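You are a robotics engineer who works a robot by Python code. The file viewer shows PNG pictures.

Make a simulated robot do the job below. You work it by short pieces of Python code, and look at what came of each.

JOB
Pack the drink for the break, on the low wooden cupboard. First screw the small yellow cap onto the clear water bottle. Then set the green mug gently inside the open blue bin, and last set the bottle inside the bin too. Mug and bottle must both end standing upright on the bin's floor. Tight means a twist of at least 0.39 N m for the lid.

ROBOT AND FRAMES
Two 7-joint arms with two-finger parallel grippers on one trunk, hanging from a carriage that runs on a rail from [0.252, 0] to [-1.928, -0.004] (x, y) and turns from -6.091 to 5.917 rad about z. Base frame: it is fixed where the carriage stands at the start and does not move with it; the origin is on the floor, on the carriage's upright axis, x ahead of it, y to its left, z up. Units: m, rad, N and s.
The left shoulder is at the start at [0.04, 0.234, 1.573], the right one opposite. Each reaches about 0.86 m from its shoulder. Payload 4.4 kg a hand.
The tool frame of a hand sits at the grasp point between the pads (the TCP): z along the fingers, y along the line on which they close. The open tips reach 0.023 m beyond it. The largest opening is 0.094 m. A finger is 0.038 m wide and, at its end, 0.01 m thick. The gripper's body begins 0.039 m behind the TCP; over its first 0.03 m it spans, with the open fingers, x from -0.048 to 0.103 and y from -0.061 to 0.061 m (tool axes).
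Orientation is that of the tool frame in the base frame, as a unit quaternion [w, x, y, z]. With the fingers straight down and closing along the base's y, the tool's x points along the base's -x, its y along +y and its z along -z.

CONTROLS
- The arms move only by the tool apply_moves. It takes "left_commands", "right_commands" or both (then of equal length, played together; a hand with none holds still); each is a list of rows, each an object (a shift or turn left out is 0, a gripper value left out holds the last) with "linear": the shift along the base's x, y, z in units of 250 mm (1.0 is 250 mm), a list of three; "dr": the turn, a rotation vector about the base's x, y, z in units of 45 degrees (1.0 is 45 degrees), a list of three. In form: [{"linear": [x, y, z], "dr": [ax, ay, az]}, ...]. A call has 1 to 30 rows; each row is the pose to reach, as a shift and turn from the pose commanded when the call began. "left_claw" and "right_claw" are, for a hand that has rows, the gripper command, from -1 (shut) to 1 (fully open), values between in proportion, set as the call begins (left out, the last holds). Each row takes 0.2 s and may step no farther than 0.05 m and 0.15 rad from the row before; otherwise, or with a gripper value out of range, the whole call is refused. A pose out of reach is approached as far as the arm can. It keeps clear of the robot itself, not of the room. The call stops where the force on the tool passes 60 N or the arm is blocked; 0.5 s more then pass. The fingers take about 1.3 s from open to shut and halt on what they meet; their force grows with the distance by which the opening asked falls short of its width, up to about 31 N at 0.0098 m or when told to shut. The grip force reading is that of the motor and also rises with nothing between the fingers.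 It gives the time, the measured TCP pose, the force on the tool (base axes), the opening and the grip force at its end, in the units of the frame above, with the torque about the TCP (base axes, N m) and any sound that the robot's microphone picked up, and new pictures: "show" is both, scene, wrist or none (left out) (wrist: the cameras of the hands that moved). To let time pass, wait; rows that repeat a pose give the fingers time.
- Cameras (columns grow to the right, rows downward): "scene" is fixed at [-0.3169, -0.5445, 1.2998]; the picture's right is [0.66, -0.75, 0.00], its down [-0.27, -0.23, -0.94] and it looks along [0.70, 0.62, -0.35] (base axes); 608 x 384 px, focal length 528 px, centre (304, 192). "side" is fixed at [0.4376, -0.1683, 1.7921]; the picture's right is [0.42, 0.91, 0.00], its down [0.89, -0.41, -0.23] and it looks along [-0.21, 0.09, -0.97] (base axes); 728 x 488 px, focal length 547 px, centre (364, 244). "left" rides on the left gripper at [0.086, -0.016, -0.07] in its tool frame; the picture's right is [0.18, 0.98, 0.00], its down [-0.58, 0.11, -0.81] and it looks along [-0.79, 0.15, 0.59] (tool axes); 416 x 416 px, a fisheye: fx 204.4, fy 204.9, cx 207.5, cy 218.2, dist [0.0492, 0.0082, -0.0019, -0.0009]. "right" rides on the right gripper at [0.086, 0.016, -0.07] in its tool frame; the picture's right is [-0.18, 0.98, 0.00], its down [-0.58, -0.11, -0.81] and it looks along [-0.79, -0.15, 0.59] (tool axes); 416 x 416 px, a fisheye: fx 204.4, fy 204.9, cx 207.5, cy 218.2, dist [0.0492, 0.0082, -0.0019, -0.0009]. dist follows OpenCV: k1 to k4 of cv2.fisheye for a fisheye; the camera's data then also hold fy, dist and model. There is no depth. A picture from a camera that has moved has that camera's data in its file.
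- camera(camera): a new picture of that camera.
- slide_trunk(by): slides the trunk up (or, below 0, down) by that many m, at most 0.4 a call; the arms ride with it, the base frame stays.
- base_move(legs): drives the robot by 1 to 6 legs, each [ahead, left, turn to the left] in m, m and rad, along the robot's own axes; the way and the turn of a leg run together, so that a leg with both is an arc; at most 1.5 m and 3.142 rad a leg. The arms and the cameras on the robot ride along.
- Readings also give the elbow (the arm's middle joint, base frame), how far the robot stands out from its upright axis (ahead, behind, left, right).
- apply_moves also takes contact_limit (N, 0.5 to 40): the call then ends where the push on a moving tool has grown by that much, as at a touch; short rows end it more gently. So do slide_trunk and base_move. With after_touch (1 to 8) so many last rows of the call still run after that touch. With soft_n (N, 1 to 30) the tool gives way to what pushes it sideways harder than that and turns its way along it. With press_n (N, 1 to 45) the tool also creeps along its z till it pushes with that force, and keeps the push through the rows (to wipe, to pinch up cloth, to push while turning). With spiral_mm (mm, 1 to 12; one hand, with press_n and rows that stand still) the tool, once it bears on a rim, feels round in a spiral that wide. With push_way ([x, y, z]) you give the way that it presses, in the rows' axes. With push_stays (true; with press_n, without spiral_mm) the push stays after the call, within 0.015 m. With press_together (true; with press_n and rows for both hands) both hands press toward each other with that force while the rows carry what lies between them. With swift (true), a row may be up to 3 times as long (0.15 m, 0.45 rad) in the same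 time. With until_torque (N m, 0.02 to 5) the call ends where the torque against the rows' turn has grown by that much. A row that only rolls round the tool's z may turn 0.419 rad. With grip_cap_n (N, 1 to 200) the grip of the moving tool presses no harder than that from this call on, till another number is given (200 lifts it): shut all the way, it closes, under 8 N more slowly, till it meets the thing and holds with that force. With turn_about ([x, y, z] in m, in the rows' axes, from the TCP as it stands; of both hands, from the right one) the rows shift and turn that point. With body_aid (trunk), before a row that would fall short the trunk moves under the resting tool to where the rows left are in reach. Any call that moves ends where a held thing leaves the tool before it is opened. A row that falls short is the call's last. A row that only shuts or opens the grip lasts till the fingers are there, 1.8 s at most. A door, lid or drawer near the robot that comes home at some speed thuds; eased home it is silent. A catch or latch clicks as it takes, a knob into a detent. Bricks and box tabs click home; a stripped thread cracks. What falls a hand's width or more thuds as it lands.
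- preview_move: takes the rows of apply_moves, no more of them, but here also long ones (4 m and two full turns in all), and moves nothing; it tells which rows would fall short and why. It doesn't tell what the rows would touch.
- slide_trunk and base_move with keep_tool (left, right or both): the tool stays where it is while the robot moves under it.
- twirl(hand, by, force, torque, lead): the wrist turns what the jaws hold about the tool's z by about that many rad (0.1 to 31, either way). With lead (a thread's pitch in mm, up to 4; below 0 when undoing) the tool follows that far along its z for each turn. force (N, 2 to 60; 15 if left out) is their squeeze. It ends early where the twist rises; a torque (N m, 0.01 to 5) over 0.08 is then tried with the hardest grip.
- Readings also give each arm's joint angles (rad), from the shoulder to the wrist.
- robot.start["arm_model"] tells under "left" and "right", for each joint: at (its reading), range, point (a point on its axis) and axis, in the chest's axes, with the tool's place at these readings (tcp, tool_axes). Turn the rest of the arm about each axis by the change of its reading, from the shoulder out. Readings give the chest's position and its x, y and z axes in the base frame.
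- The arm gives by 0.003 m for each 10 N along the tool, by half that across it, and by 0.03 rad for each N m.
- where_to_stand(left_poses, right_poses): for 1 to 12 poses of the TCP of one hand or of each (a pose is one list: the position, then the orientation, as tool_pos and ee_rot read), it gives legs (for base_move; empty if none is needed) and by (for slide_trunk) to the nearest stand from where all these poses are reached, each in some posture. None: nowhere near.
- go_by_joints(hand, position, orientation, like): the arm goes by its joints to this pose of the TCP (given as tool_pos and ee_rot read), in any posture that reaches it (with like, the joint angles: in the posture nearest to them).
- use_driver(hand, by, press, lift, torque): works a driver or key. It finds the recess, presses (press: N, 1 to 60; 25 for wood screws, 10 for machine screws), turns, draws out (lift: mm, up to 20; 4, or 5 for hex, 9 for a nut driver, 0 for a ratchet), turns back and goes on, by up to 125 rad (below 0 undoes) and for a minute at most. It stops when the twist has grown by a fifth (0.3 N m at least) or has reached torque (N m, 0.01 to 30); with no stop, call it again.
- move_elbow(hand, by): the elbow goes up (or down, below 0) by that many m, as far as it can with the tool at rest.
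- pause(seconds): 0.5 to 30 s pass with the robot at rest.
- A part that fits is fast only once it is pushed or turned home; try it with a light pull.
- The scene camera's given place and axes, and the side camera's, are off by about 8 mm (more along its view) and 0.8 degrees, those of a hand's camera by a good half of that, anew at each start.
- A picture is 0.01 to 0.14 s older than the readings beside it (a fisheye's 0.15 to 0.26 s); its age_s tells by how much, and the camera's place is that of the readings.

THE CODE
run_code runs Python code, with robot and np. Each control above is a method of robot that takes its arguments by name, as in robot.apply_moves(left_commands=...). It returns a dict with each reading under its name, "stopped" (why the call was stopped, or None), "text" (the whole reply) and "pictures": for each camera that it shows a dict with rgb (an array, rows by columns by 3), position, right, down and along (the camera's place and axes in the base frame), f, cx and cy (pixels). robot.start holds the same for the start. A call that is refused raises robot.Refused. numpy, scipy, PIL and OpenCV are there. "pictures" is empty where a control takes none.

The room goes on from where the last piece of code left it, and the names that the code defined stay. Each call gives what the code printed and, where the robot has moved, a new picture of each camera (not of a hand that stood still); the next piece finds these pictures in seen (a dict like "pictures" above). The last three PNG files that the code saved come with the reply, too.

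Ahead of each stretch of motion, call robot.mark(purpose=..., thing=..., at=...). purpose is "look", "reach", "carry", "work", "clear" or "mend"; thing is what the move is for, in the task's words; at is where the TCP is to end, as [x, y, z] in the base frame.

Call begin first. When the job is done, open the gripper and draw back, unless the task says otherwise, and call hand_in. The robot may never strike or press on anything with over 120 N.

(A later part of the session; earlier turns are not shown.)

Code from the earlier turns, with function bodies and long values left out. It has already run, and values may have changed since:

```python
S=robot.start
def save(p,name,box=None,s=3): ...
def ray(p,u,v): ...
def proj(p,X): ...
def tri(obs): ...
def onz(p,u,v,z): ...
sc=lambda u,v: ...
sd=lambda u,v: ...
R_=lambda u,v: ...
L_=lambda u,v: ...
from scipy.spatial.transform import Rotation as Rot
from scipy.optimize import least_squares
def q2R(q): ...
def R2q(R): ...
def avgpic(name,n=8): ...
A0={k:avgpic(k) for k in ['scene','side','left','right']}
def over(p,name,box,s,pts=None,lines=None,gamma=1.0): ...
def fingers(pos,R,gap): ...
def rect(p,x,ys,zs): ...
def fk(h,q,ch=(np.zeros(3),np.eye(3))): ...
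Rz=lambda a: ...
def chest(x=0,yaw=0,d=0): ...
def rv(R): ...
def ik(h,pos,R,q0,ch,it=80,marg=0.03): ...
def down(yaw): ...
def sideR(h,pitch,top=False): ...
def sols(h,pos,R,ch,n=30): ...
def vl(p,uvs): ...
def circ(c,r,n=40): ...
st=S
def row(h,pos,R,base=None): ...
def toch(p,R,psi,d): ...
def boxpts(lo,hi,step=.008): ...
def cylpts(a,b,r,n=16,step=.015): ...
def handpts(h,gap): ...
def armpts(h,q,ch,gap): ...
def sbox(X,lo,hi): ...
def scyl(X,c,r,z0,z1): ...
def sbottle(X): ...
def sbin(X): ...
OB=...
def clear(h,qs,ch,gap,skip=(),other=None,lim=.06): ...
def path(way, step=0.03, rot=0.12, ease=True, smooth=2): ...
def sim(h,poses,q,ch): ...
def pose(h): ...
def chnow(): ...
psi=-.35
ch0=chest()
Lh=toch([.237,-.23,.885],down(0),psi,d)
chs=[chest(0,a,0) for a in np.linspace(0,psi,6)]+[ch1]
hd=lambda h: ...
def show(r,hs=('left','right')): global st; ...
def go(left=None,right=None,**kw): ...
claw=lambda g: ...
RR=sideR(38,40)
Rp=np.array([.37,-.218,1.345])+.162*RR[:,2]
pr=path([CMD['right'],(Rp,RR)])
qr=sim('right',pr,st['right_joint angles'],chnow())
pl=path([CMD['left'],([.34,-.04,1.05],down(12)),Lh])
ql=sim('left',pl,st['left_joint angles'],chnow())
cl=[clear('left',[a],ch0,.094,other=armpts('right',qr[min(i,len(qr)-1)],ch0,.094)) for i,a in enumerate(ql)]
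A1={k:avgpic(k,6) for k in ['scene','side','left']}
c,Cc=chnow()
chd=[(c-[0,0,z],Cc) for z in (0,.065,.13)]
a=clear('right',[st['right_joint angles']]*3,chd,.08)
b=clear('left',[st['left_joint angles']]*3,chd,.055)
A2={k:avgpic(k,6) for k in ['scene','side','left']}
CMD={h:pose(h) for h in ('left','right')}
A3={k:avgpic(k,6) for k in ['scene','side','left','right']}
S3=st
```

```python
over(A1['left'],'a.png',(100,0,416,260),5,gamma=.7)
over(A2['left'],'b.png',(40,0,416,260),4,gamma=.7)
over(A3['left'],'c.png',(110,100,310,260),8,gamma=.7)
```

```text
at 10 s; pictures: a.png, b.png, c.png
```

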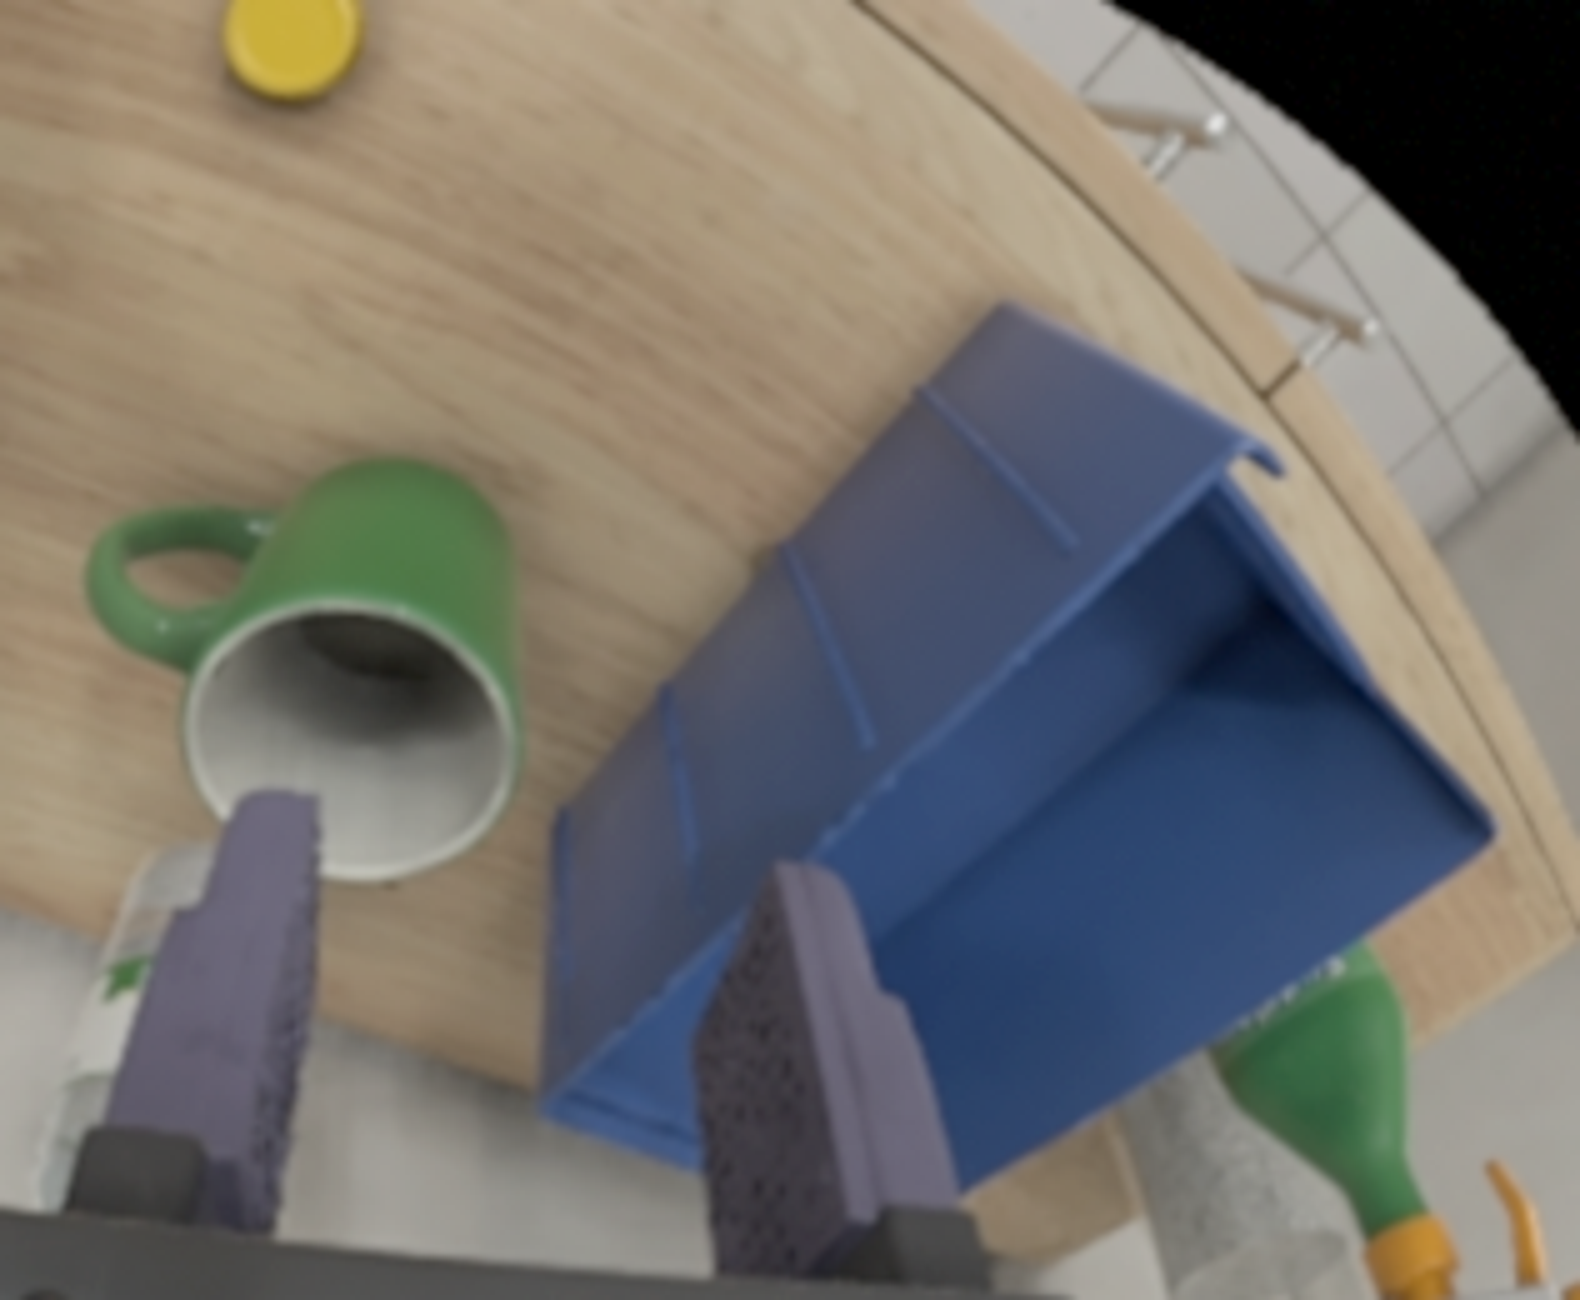

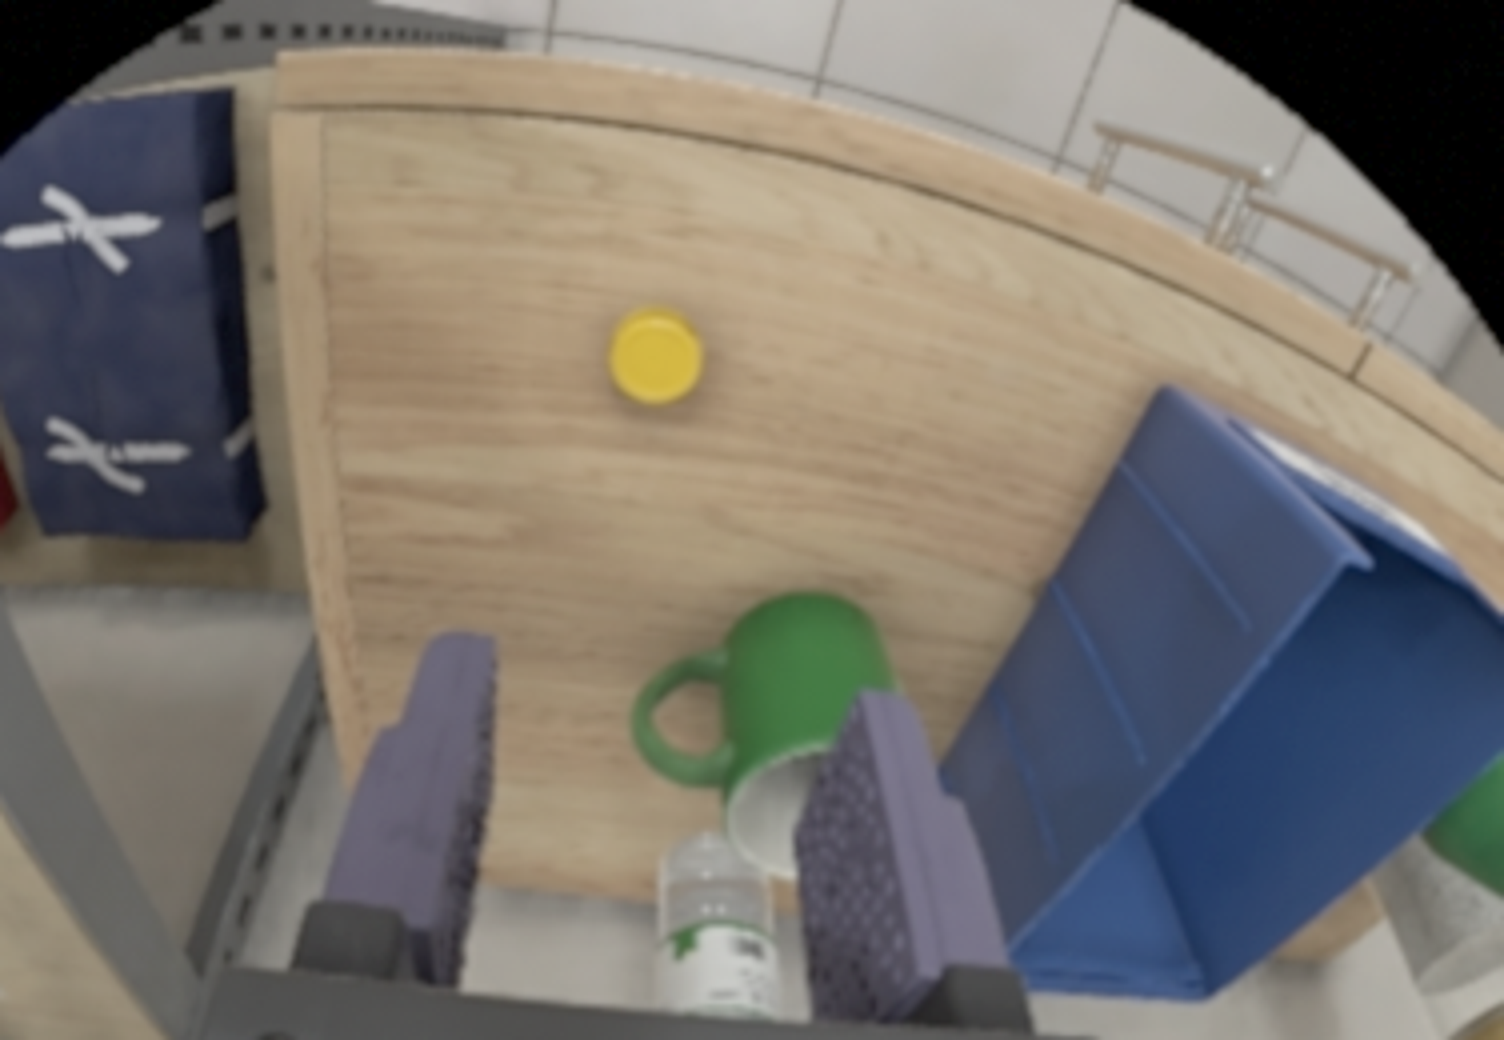

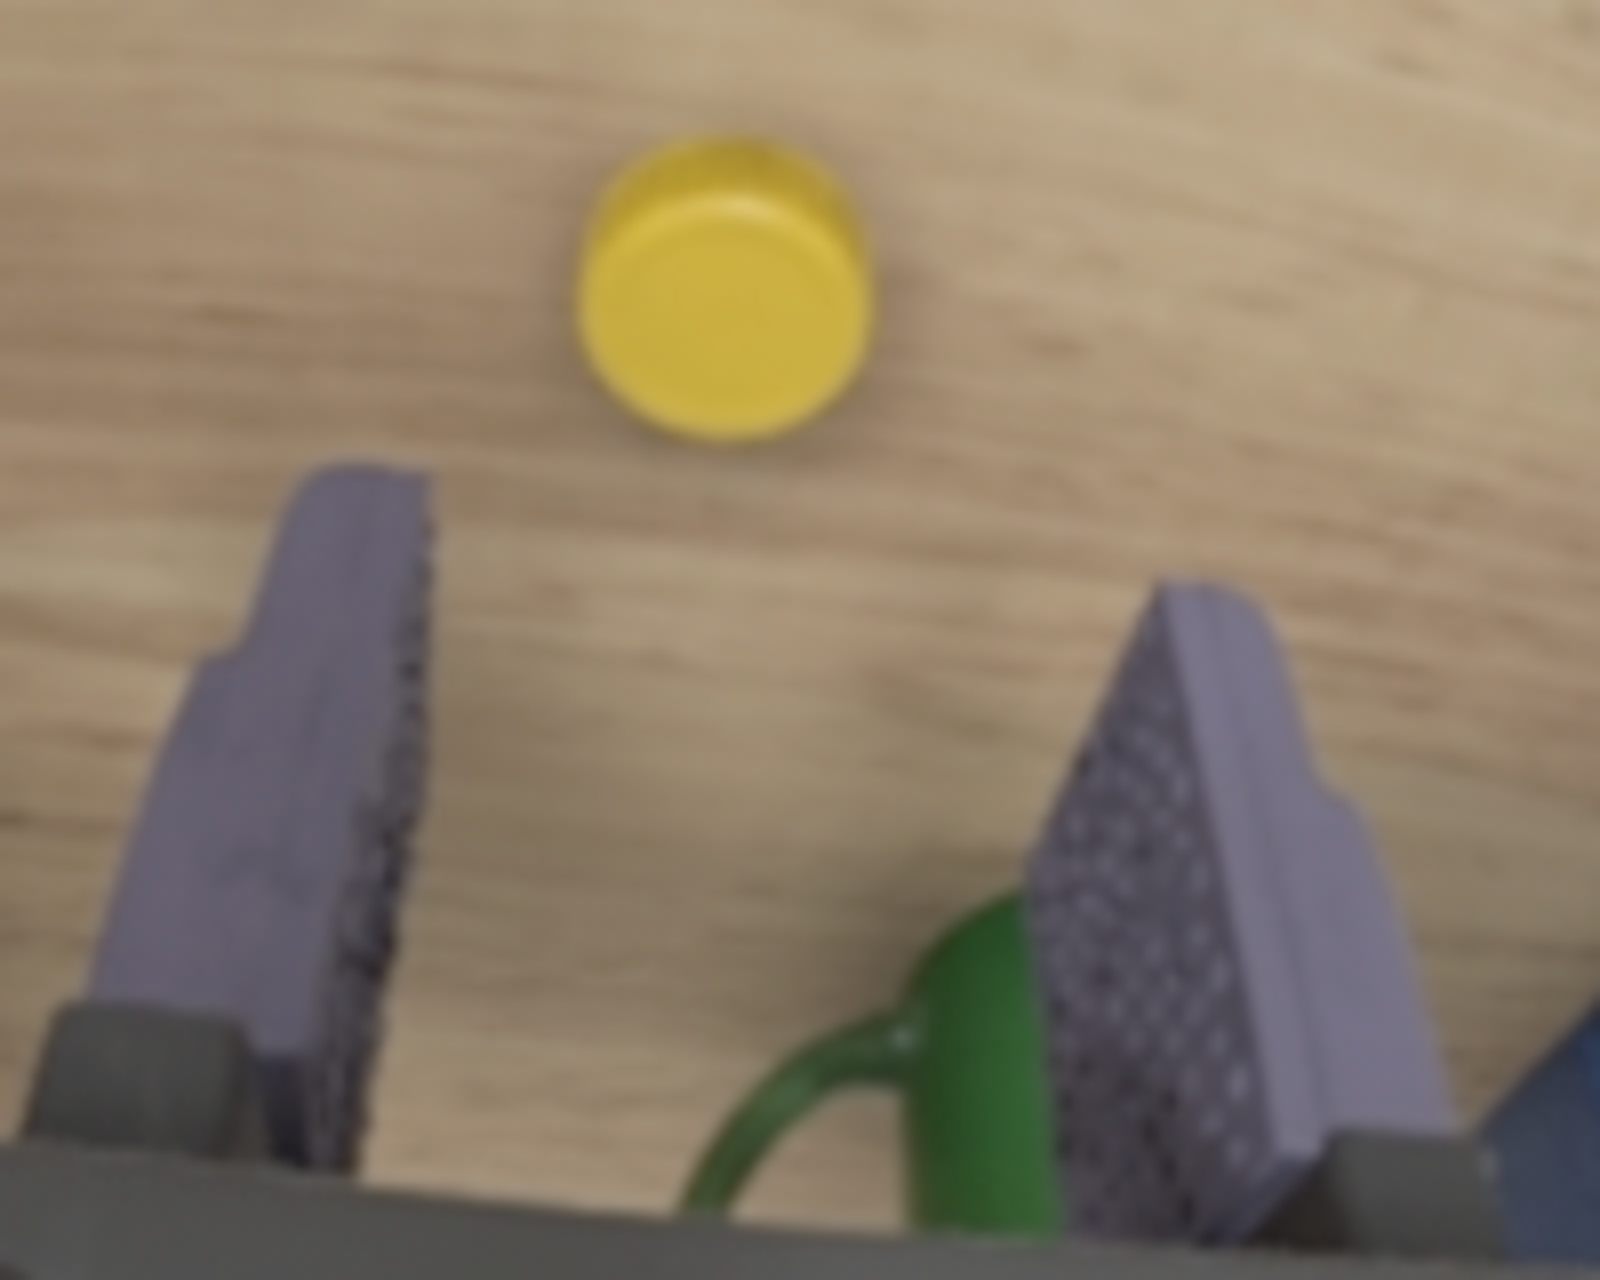

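```python
def V(name,p,x0,y0,s):
    off=.5 if p.get('model')=='fisheye' else 0
    return lambda u,v:(name,p,np.array([x0+u/s-off,y0+v/s-off]))
vsc=V('scene',A0['scene'],180,130,4);vsd=V('side',A0['side'],250,150,4)
vR0=V('right',A0['right'],170,0,5);vL0=V('left',A0['left'],10,0,5)
v1=V('left',A1['left'],100,0,5);v2=V('left',A2['left'],40,0,4);v3=V('left',A3['left'],110,100,8);vR3=V('right',A3['right'],0,0,1);vs1=V('side',A0['side'],0,0,1)
PT=dict(cap=[vsc(869,916),vsd(127,523),v1(294,36),v2(656,360),v3(727,314)],
 mug=[vsc(862,510),vsd(407,680),v1(352,744)],
 bnr=[vsc(413,521),vsd(451,214),v1(1248,442),v2(1349,556)],
 bfr=[vsc(770,341),vsd(676,730),v1(545,1108),vL0(622,292),vR0(982,226)],
 bnl=[vsc(170,411),vsd(764,84),v1(1493,832)],
 bfl=[vsc(528,265),vsd(1003,575),v2(1208,998),vL0(1088,355)],
 gap=[vsc(203,765),vsd(583,158),v1(1266,398),v2(1354,377)],
 knot=[vsd(627,885),vR0(714,283),vL0(620,344),v1(391,884)],
 ring=[vsc(1076,181),vsd(566,1068),vR0(790,574),vL0(281,638),vR3(284,90)],
 cfr=[vR0(112,540),vL0(155,526),vs1(286.5,487)],
 cnr=[v2(278,52),vs1(200,267)],
 cfl=[V('left',A0['left'],0,0,3)(990,432),V('side',A0['side'],600,200,8)(690,740),vsc(252,266)])
fL=V('left',A0['left'],50,130,3);fR=V('right',A0['right'],50,130,3);fs=V('scene',A0['scene'],280,0,10)
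def TP(s,h): return np.array(s[h+'_tool_pos']),q2R(s[h+'_ee_rot'])
# (obs, tool pose, x sign, y)
FO=[(fL(247,78),TP(S,'left'),1,-.0469),(fL(260,197),TP(S,'left'),-1,-.0469),(fL(695,143),TP(S,'left'),1,.0469),(fL(636,245),TP(S,'left'),-1,.0469),
 (fR(219,131),TP(S,'right'),1,-.047),(fR(292,240),TP(S,'right'),-1,-.047),(fR(725,47),TP(S,'right'),1,.047),(fR(709,192),TP(S,'right'),-1,.047),
 (v3(434,472),TP(S3,'left'),1,-.0276),(v3(1158,580),TP(S3,'left'),1,.0276),(v3(1024,868),TP(S3,'left'),-1,.0276),
 (fs(755,734),TP(S,'left'),0,-.052),(fs(295,684),TP(S,'left'),0,.052),
 (V('side',A0['side'],480,170,5)(88,731),TP(S,'left'),0,-.0565),(V('side',A0['side'],120,308,5)(887,599),TP(S,'right'),0,.0565)]
CN=['scene','side','left','right']
def fixcam(p,x):
    Rm=np.c_[p['right'],p['down'],p['along']];q=dict(p);q['position']=np.array(p['position'])+Rm@x[:3]
    R2=Rm@Rot.from_rotvec(x[3:]).as_matrix();q['right'],q['down'],q['along']=R2.T;return q
def bundle():
    global CAL,XP
    names=list(PT);X0=np.array([tri([(o[1],*o[2]) for o in PT[n]])[0] for n in names])
    def res(x):
        cal={n:x[6*i:6*i+6] for i,n in enumerate(CN)};w,zt=x[24:26];X=x[26:].reshape(-1,3);r=[]
        for n,Xi in zip(names,X):
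            for c,p,uv in PT[n]: r+=list((proj(fixcam(p,cal[c]),Xi)[0]-uv)/.6)
        for (c,p,uv),(tp,tR),sx,y in FO: r+=list((proj(fixcam(p,cal[c]),tp+tR@[sx*w,y,zt])[0]-uv)/.6)
        for n in CN:
            k=1 if n in('scene','side') else .6;r+=list(cal[n][:3]/(.005*k))+list(cal[n][3:]/(.009*k))
        r+=[(w-.018)/.002,(zt-.023)/.001]
        zs=[X[names.index(n)][2] for n in('knot','cfr','cfl')];r+=list((np.array(zs)-np.mean(zs))/.001)
        return np.array(r)
    s=least_squares(res,np.r_[np.zeros(24),.018,.023,X0.ravel()],loss='soft_l1',x_scale=.005)
    CAL={n:s.x[6*i:6*i+6] for i,n in enumerate(CN)};XP=dict(zip(names,s.x[26:].reshape(-1,3)))
    print('rms',np.sqrt(np.mean(s.fun**2)),'max',np.abs(s.fun).max(),s.x[24:26].round(4).tolist())
    for n in CN: print(n,(CAL[n]*1000).round(1))
    for n in names: print(n,XP[n].round(4).tolist())
bundle()
```

```text
rms 0.8630289372541065 max 2.8032716375047277 [0.0179, 0.0217]
scene [-5.2  4.6 -0.9  4.8  6.3  2.1]
side [ -0.3 -12.   -4.3 -13.7   3.4   0.5]
left [ 2.2 -1.  -8.4  4.1 -5.   1.2]
right [-1.5 -1.4  5.2  4.7  0.6  6.4]
cap [0.2344, -0.2364, 0.8095]
mug [0.3576, -0.1511, 0.8932]
bnr [0.1925, -0.0558, 0.9219]
bfr [0.4231, -0.0612, 0.9224]
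bnl [0.1953, 0.0879, 0.9223]
bfl [0.4235, 0.0834, 0.9228]
gap [0.1578, 0.0319, 0.7936]
knot [0.4741, -0.0981, 0.7973]
ring [0.5126, -0.1577, 0.9974]
cfr [0.5624, -0.3687, 0.7966]
cnr [0.1445, -0.3653, 0.7985]
cfl [0.5612, 0.4321, 0.7961]
at 10 s; pictures: none, as the robot has not moved
```

```python
C=[.2342,-.2365];B=[.5125,-.1577];M=[.3576,-.151]
OB['wall']=lambda X:.567-X[:,0];OB['top']=lambda X:sbox(X,[.14,-.367,0],[.562,.43,.797])
pl=path([CMD['left'],(C+[.85],down(0)),(C+[.824],down(0))],step=.016)
t=robot.preview_move(left_commands=[row('left',*p) for p in pl]+[row('left',C+[.819],down(0))])['text'];print(t)
assert 'every row' in t
robot.mark(purpose='reach',thing='small yellow cap',at=C+[.824])
go(left=pl)
A4={k:avgpic(k,6) for k in ['scene','left']};S4=st
cam=lambda A,k:fixcam(A[k],CAL[k])
Ls=[circ(C+[z],.0153) for z in (.7965,.8105)]+fingers(*pose('left'),st['left_finger_gap'])
over(cam(A4,'left'),'a.png',(110,120,310,260),7,lines=Ls,gamma=.7)
over(cam(A4,'scene'),'b.png',(350,300,450,384),10,gamma=.7)
```

```text
every row is in reach
t 12.1 stopped None chest [-0.0002, 0.0011, 1.444] [0.0042, 0.0024, -0.359]
  left tool_pos=[0.2338, -0.2371, 0.8233] ee_rot=[0.001, -0.002, 1.0, 0.001] force=[0.5, -0.5, -0.4] torque=[-0.01, -0.02, -0.01] finger_gap=0.0552 grip_force=0.0 joint angles=[0.417, -0.173, -1.381, 0.981, 0.396, -1.258, 1.602] elbow=[0.2306, 0.0684, 1.1105]
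   ["left joints allow a turn about the tool's z of: [5.061, 0.0]", 'stops so far: 1']
   err left [-0.    -0.001 -0.001] [ 0.002 -0.002  0.004]
at 12 s; pictures: scene, left, side, a.png, b.png
```

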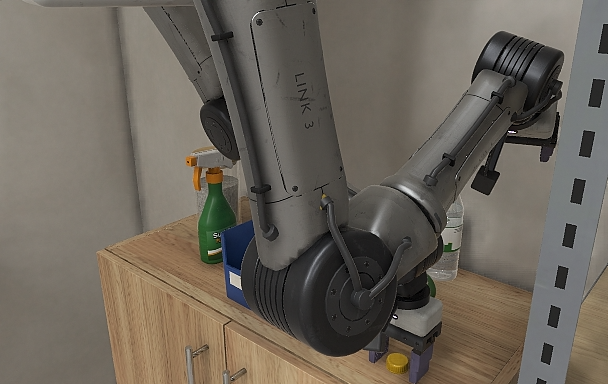

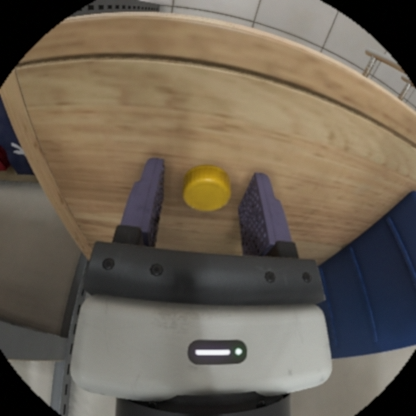

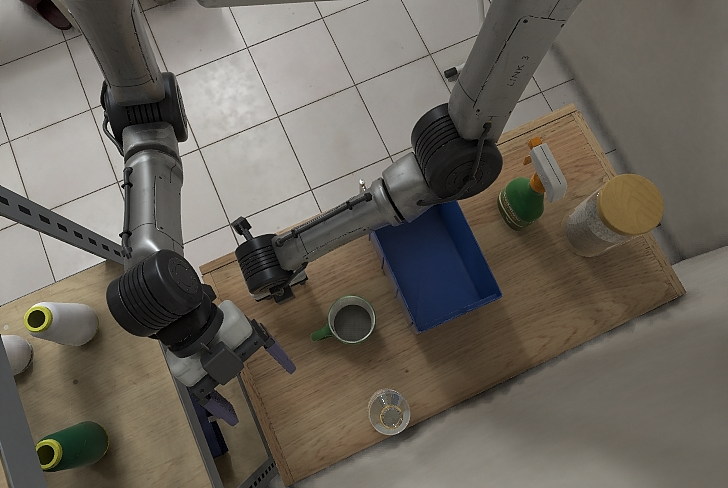

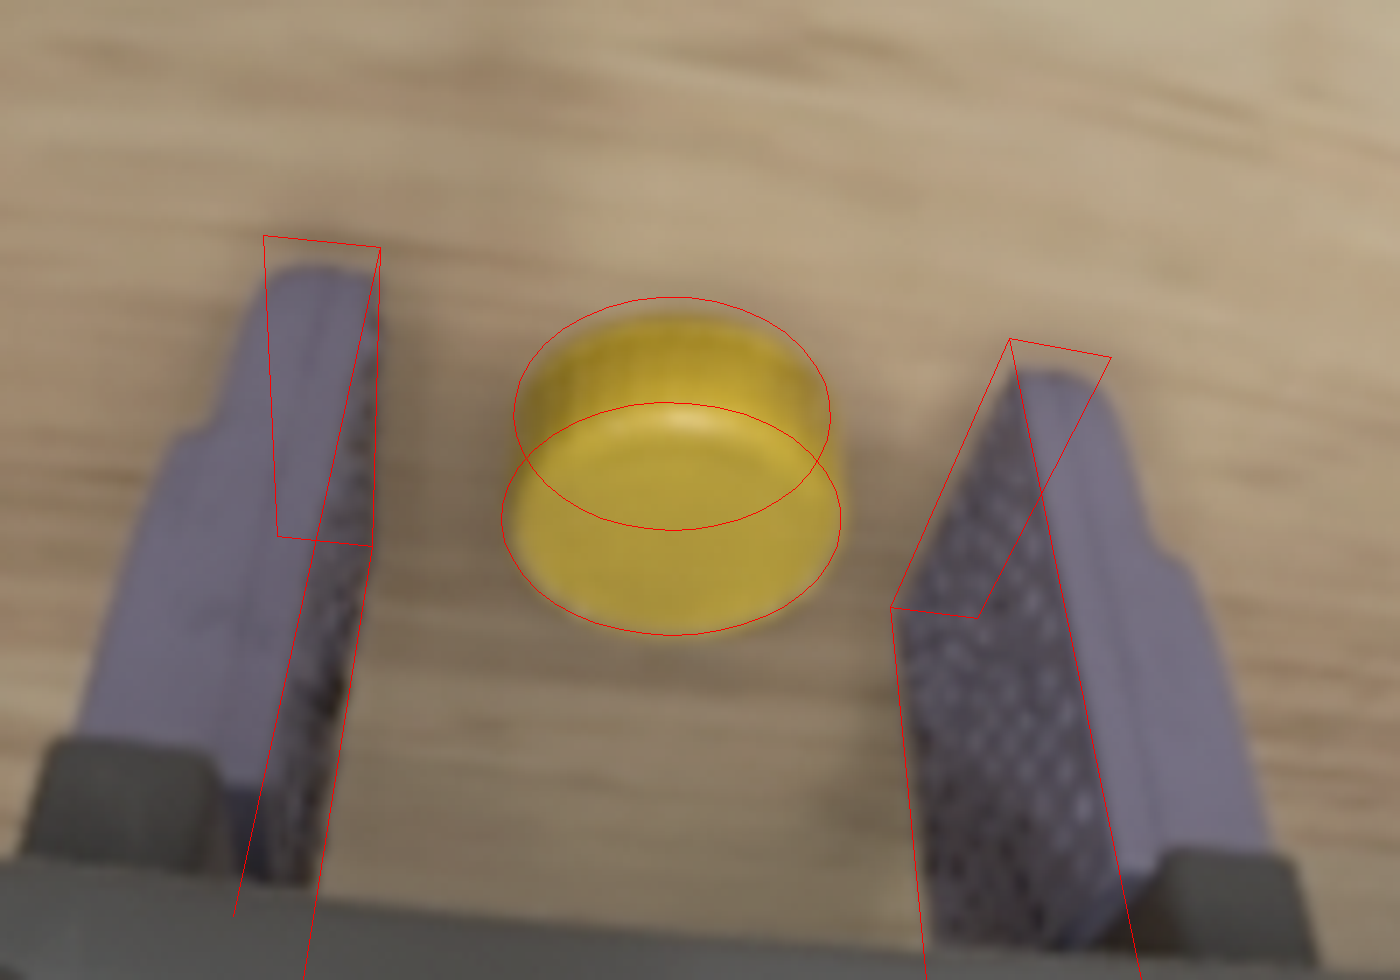

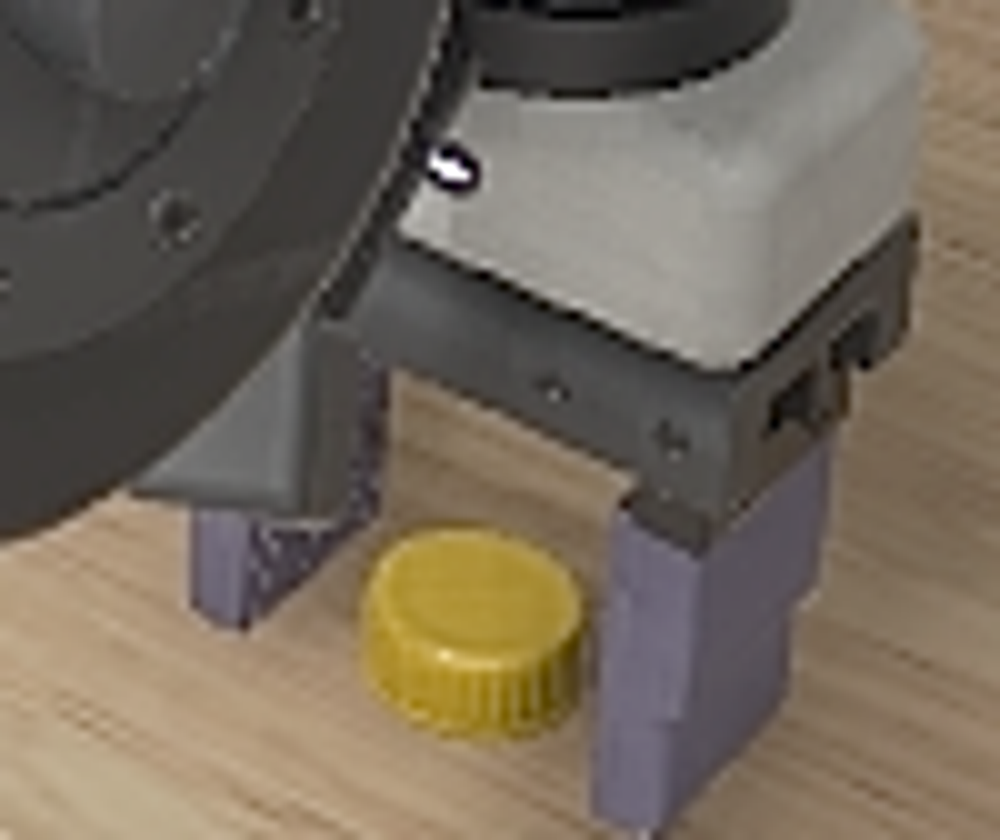

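```python
go(left=[(np.array([.235,-.2355,.823]),down(0))]*2,left_claw=-1)
A5={k:avgpic(k,6) for k in ['scene','left']};S5=st
p,R=pose('left')
Ls=[circ([p[0],p[1],z],.0153) for z in (.7975,.8105)]
over(cam(A5,'left'),'a.png',(140,140,280,250),8,lines=Ls,gamma=.7)
ch=chnow()
H1=38;G=np.array(B+[.908])-.008*hd(H1)
Gh=G-.03*hd(H1+15)+[0,0,.06]
pr=path([CMD['right'],(G-.06*hd(H1+15)+[0,0,.12],sideR(H1-4,22)),(Gh,sideR(H1,15))])
qr=sim('right',pr,st['right_joint angles'],ch);print(len(pr),qr[-1],clear('right',qr,ch,.08))
q2=sim('right',path([(Gh,sideR(H1,15)),(G-.012*hd(H1)+[0,0,.03],sideR(H1,15)),(G,sideR(H1,15))],.01),qr[-1],ch);print(q2[-1],clear('right',q2,ch,.08))
for W,H2 in [([.462,-.2],52),([.46,-.215],45),([.462,-.18],60)]:
    G2=np.array(W+[.908])-.008*hd(H2)
    q3=sim('right',path([(G,sideR(H1,15)),(G2,sideR(H2,15))],.01),q2[-1],ch);print(W,q3[-1],fk('right',q3[-1],ch)[2][3],clear('right',q3,ch,.064,skip=['bottle'],lim=.09))
Lw=(np.array([.39,-.07,1.06]),down(50))
pl=path([CMD['left'],([.24,-.225,.90],down(0)),([.29,-.15,.99],down(10)),Lw])
ql=sim('left',pl,st['left_joint angles'],ch);print(len(pl),ql[-1],fk('left',ql[-1],ch)[2][3],clear('left',ql,ch,.03,other=armpts('right',st['right_joint angles'],ch,.08)))
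print(clear('right',qr,ch,.08,other=armpts('left',ql[-1],ch,.03),lim=.1))
q4=sim('left',path([Lw,([.462,-.2,1.05],down(60)),([.462,-.2,1.024],down(60))]),ql[-1],ch);print(q4[-1],fk('left',q4[-1],ch)[2][3],clear('left',q4,ch,.03))
```

```text
t 13.1 stopped None chest [-0.0002, 0.0011, 1.444] [0.0042, 0.0024, -0.359]
  left tool_pos=[0.234, -0.2367, 0.823] ee_rot=[0.0, -0.003, 1.0, 0.0] force=[0.6, 1.2, 3.0] torque=[-0.02, 0.01, 0.01] finger_gap=0.0306 grip_force=30.5 joint angles=[0.415, -0.169, -1.379, 0.984, 0.396, -1.257, 1.6] elbow=[0.2306, 0.0684, 1.1105]
   ["left joints allow a turn about the tool's z of: [5.061, 0.0]", 'stops so far: 1']
   err left [-0.001 -0.001  0.   ] [0.    0.    0.006]
10 [ 0.19   0.047 -0.367  1.283  1.422 -0.682 -1.446] {'shelf': (0.045, 'wrist', 0), 'wall': (0.027, 'fing', 9), 'bottle': (0.007, 'fing', 9), 'mug': (0.016, 'cam', 9)}
[ 0.273 -0.076 -0.296  0.931  1.598 -0.689 -1.817] {'wall': (0.009, 'fing', 8), 'bottle': (0.005, 'fing', 1), 'mug': (0.014, 'cam', 1), 'top': (0.018, 'cam', 8)}
[0.462, -0.2] [ 0.265  0.072 -0.332  0.987  1.649 -0.969 -1.82 ] [ 0.068 -0.293  1.091] {'wall': (0.016, 'fing', 0), 'top': (0.018, 'cam', 8), 'bin': (0.084, 'fing', 0), 'mug': (0.014, 'cam', 3), 'shelf': (0.058, 'wrist', 8), 'post': (0.078, 'elbow', 8)}
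[0.46, -0.215] [ 0.21   0.078 -0.296  1.059  1.641 -0.874 -1.784] [ 0.049 -0.289  1.084] {'wall': (0.016, 'fing', 0), 'top': (0.018, 'cam', 9), 'bin': (0.084, 'fing', 0), 'mug': (0.01, 'cam', 4), 'shelf': (0.057, 'wrist', 9), 'post': (0.082, 'elbow', 9)}
[0.462, -0.18] [ 0.326  0.056 -0.377  0.902  1.651 -1.071 -1.863] [ 0.09  -0.293  1.098] {'wall': (0.016, 'fing', 0), 'top': (0.018, 'cam', 7), 'bin': (0.076, 'fing', 4), 'mug': (0.017, 'cam', 3), 'shelf': (0.064, 'wrist', 7), 'post': (0.077, 'elbow', 7)}
15 [ 0.42   0.296 -0.844  1.952  0.551 -1.973  2.225] [0.307 0.229 1.119] {'top': (0.012, 'fing', 0), 'mug': (0.045, 'fing', 5), 'other': (0.036, 'wrist', 2), 'spray': (0.016, 'elbow', 8)}
{'shelf': (0.045, 'wrist', 0), 'other': (0.056, 'body', 4), 'post': (0.071, 'fore', 0), 'wall': (0.027, 'fing', 9), 'bottle': (0.007, 'fing', 9), 'mug': (0.016, 'cam', 9), 'bin': (0.089, 'fing', 9), 'top': (0.078, 'cam', 9)}
[ 0.628 -0.01  -0.853  1.326  0.462 -1.757  2.248] [0.331 0.098 1.153] {'spray': (0.022, 'elbow', 0), 'bottle': (0.024, 'fing', 5), 'wall': (0.048, 'wrist', 7)}
at 13 s; pictures: scene, left, side, a.png
```

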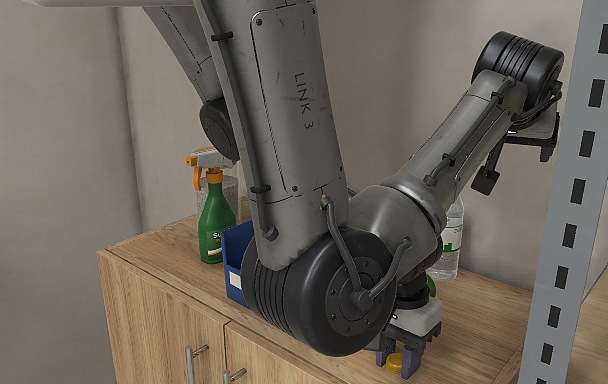

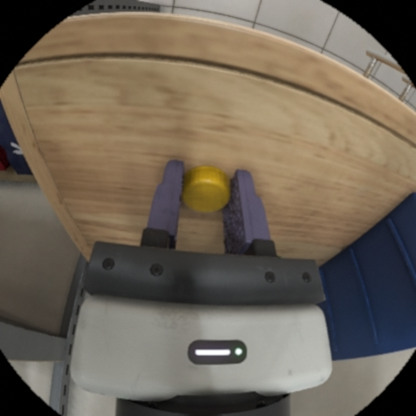

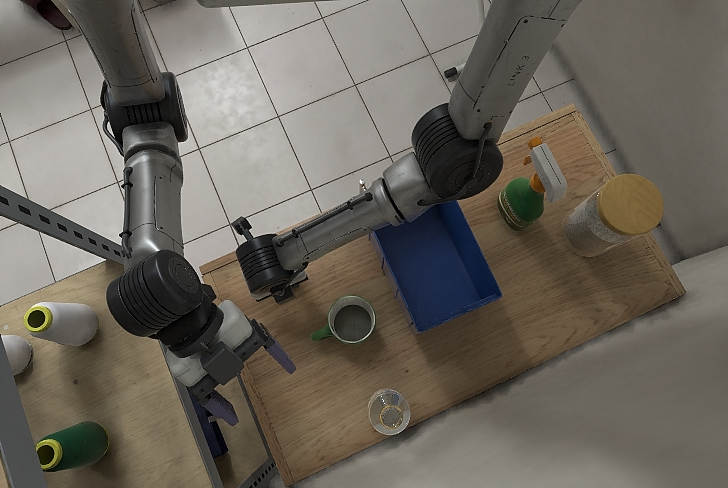

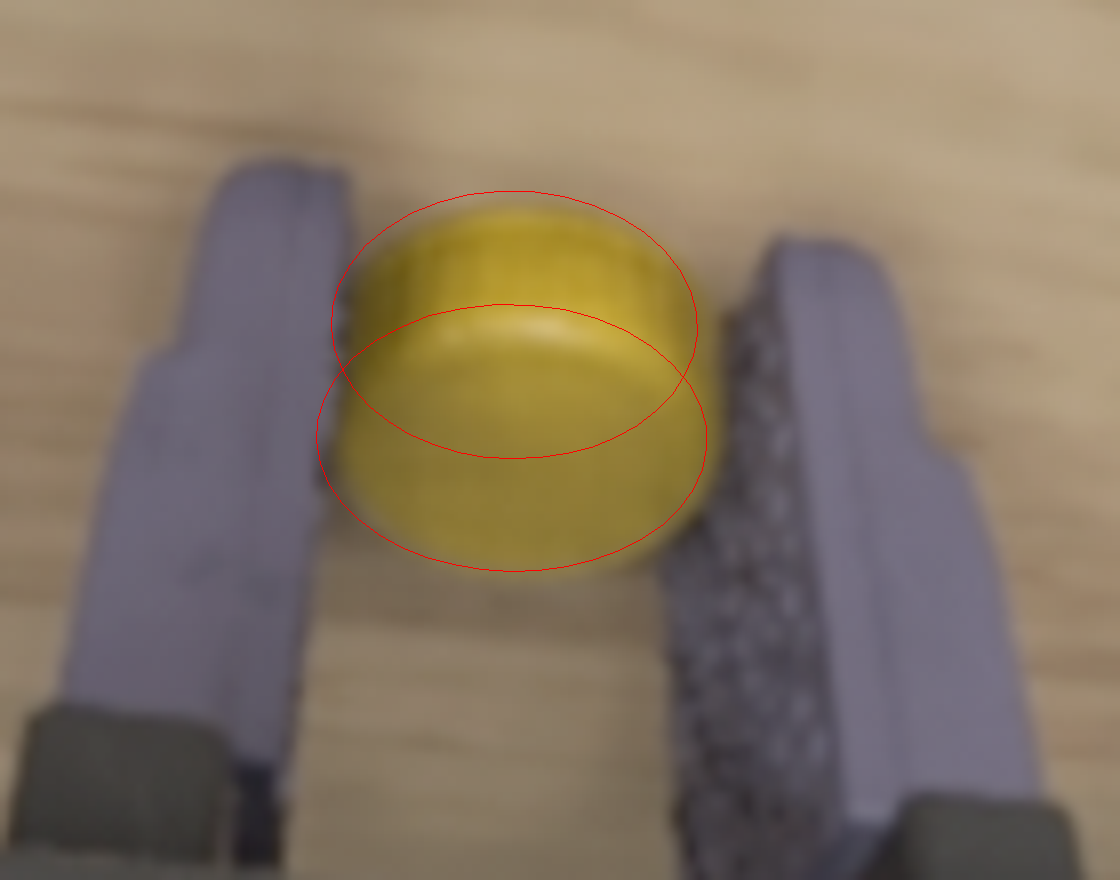

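```python
oR=armpts('right',st['right_joint angles'],ch,.08)
for yw in (0,30,60):
  for mid,end in [([.36,-.15,.97],[.44,-.06,1.07]),([.35,-.155,1.0],[.43,-.075,1.09]),([.36,-.16,.98],[.42,-.085,1.08])]:
    pl=path([CMD['left'],([.255,-.21,.91],down(0)),(mid,down(min(yw,0))),(end,down(yw))])
    ql=sim('left',pl,st['left_joint angles'],ch);print(yw,end,len(pl),ql[-1],fk('left',ql[-1],ch)[2][3],clear('left',ql,ch,.03,other=oR,skip=['top']))
    print('      ',clear('right',qr+q2,ch,.08,other=armpts('left',ql[-1],ch,.03),lim=.1).get('other'))
```

```text
0 [0.44, -0.06, 1.07] 15 [ 0.665  0.453 -1.037  1.87   0.811 -1.798  1.459] [0.382 0.257 1.18 ] {'mug': (0.015, 'fing', 5), 'other': (0.025, 'wrist', 5), 'spray': (0.032, 'elbow', 6), 'bin': (0.06, 'fing', 9)}
       (0.069, 'fing', 6)
0 [0.43, -0.075, 1.09] 15 [ 0.678  0.407 -1.021  1.895  0.814 -1.865  1.494] [0.383 0.24  1.178] {'mug': (0.026, 'fing', 5), 'other': (0.023, 'wrist', 5), 'spray': (0.034, 'elbow', 6)}
       (0.066, 'fing', 6)
0 [0.42, -0.085, 1.08] 15 [ 0.669  0.383 -1.047  1.881  0.792 -1.85   1.512] [0.379 0.232 1.173] {'mug': (0.018, 'fing', 5), 'other': (0.021, 'wrist', 5), 'spray': (0.036, 'elbow', 6)}
       (0.054, 'fing', 6)
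30 [0.44, -0.06, 1.07] 15 [ 0.571  0.394 -0.908  1.87   0.716 -1.879  1.895] [0.357 0.247 1.156] {'mug': (0.015, 'fing', 5), 'other': (0.025, 'wrist', 5), 'spray': (0.032, 'elbow', 6), 'bin': (0.059, 'fing', 9)}
       (0.068, 'fing', 6)
30 [0.43, -0.075, 1.09] 15 [ 0.585  0.346 -0.895  1.895  0.712 -1.948  1.926] [0.357 0.229 1.154] {'mug': (0.026, 'fing', 5), 'other': (0.023, 'wrist', 5), 'spray': (0.034, 'elbow', 6)}
       (0.066, 'fing', 5)
30 [0.42, -0.085, 1.08] 15 [ 0.575  0.324 -0.922  1.881  0.689 -1.931  1.941] [0.353 0.221 1.15 ] {'mug': (0.018, 'fing', 5), 'other': (0.021, 'wrist', 5), 'spray': (0.036, 'elbow', 6)}
       (0.057, 'fing', 6)
60 [0.44, -0.06, 1.07] 19 [ 0.481  0.319 -0.776  1.87   0.6   -1.958  2.31 ] [0.329 0.231 1.133] {'mug': (0.014, 'fing', 5), 'other': (0.025, 'wrist', 5), 'spray': (0.032, 'elbow', 6), 'bin': (0.057, 'fing', 10)}
       (0.06, 'fing', 2)
60 [0.43, -0.075, 1.09] 19 [ 0.523  0.295 -0.809  1.895  0.631 -2.002  2.375] [0.338 0.218 1.139] {'mug': (0.026, 'fing', 5), 'other': (0.023, 'wrist', 5), 'spray': (0.034, 'elbow', 16)}
       (0.061, 'body', 3)
60 [0.42, -0.085, 1.08] 19 [ 0.491  0.255 -0.805  1.88   0.576 -2.002  2.36 ] [0.325 0.207 1.13 ] {'mug': (0.018, 'fing', 5), 'other': (0.021, 'wrist', 5), 'spray': (0.03, 'elbow', 17)}
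       (0.046, 'body', 2)
at 13 s; pictures: none, as the robot has not moved
```

```python
Lw=(np.array([.44,-.06,1.07]),down(0))
pl=path([CMD['left'],([.25,-.212,.91],down(0)),([.342,-.14,.99],down(0)),Lw])
ql=sim('left',pl,st['left_joint angles'],ch)
H1=39;G=np.array(B+[.908])-.008*hd(H1)
Gh=G-.04*hd(H1+5)+[0,0,.075]
pr=path([CMD['right'],(G-.07*hd(H1+15)+[0,0,.125],sideR(H1-4,22)),(Gh,sideR(H1,15))])
pr=[CMD['right']]*10+pr
qr=sim('right',pr,st['right_joint angles'],ch)
print(clear('left',ql,ch,.03,skip=['top']),clear('right',qr,ch,.08))
oc=[clear('right',[a],ch,.08,other=armpts('left',ql[min(i,len(ql)-1)],ch,.03),lim=.3)['other'][0] for i,a in enumerate(qr)];print(oc)
t=robot.preview_move(left_commands=[row('left',*pl[min(i,len(pl)-1)]) for i in range(len(pr))],right_commands=[row('right',*p) for p in pr])['text'];print(t)
assert min(oc)>.025 and 'every row' in t
robot.mark(purpose='carry',thing='small yellow cap',at=[float(v) for v in Lw[0]])
go(left=pl,right=pr)
A6={k:avgpic(k,6) for k in CN};S6=st
BL=lambda B:[circ(list(B)+[z],r) for z,r in [(.80,.03),(.862,.032),(.909,.032),(.9972,.0165),(1.012,.013)]]
over(cam(A6,'right'),'a.png',(60,0,360,300),4,lines=BL(B),gamma=.8)
over(cam(A6,'left'),'b.png',(0,30,200,260),5,lines=BL(B),gamma=.8)
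```

```text
{'mug': (0.025, 'fing', 5), 'spray': (0.028, 'elbow', 6)} {'shelf': (0.043, 'wrist', 9), 'bottle': (0.02, 'fing', 18), 'wall': (0.037, 'fing', 18), 'mug': (0.015, 'cam', 18)}
[0.066, 0.056, 0.044, 0.045, 0.034, 0.031, 0.039, 0.048, 0.059, 0.069, 0.077, 0.082, 0.081, 0.084, 0.085, 0.077, 0.07, 0.071, 0.073]
every row is in reach
t 17.3 stopped None chest [-0.0002, 0.001, 1.444] [0.0042, 0.0024, -0.359]
  left tool_pos=[0.4412, -0.0592, 1.0699] ee_rot=[0.0, -0.002, 1.0, 0.0] force=[0.6, -0.1, -0.1] torque=[0.01, 0.02, 0.02] finger_gap=0.0306 grip_force=30.5 joint angles=[0.663, 0.456, -1.031, 1.871, 0.812, -1.799, 1.457] elbow=[0.3767, 0.2564, 1.1764]
  right tool_pos=[0.4786, -0.1932, 0.9821] ee_rot=[0.577, -0.264, 0.745, 0.204] force=[-0.7, 0.8, 0.5] torque=[-0.04, -0.02, 0.0] finger_gap=0.0801 grip_force=0.1 joint angles=[0.161, 0.063, -0.346, 1.363, 1.384, -0.726, -1.395] elbow=[0.0358, -0.278, 1.0811]
   ["left joints allow a turn about the tool's z of: [4.887, -1.745]", "right joints allow a turn about the tool's z of: [2.967, -1.571]", 'stops so far: 1']
   err left [ 0.001  0.001 -0.   ] [0.    0.    0.004]
   err right [ 0.001 -0.003 -0.001] [ 0.005 -0.007 -0.   ]
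at 17 s; pictures: scene, right, left, side, a.png, b.png
```

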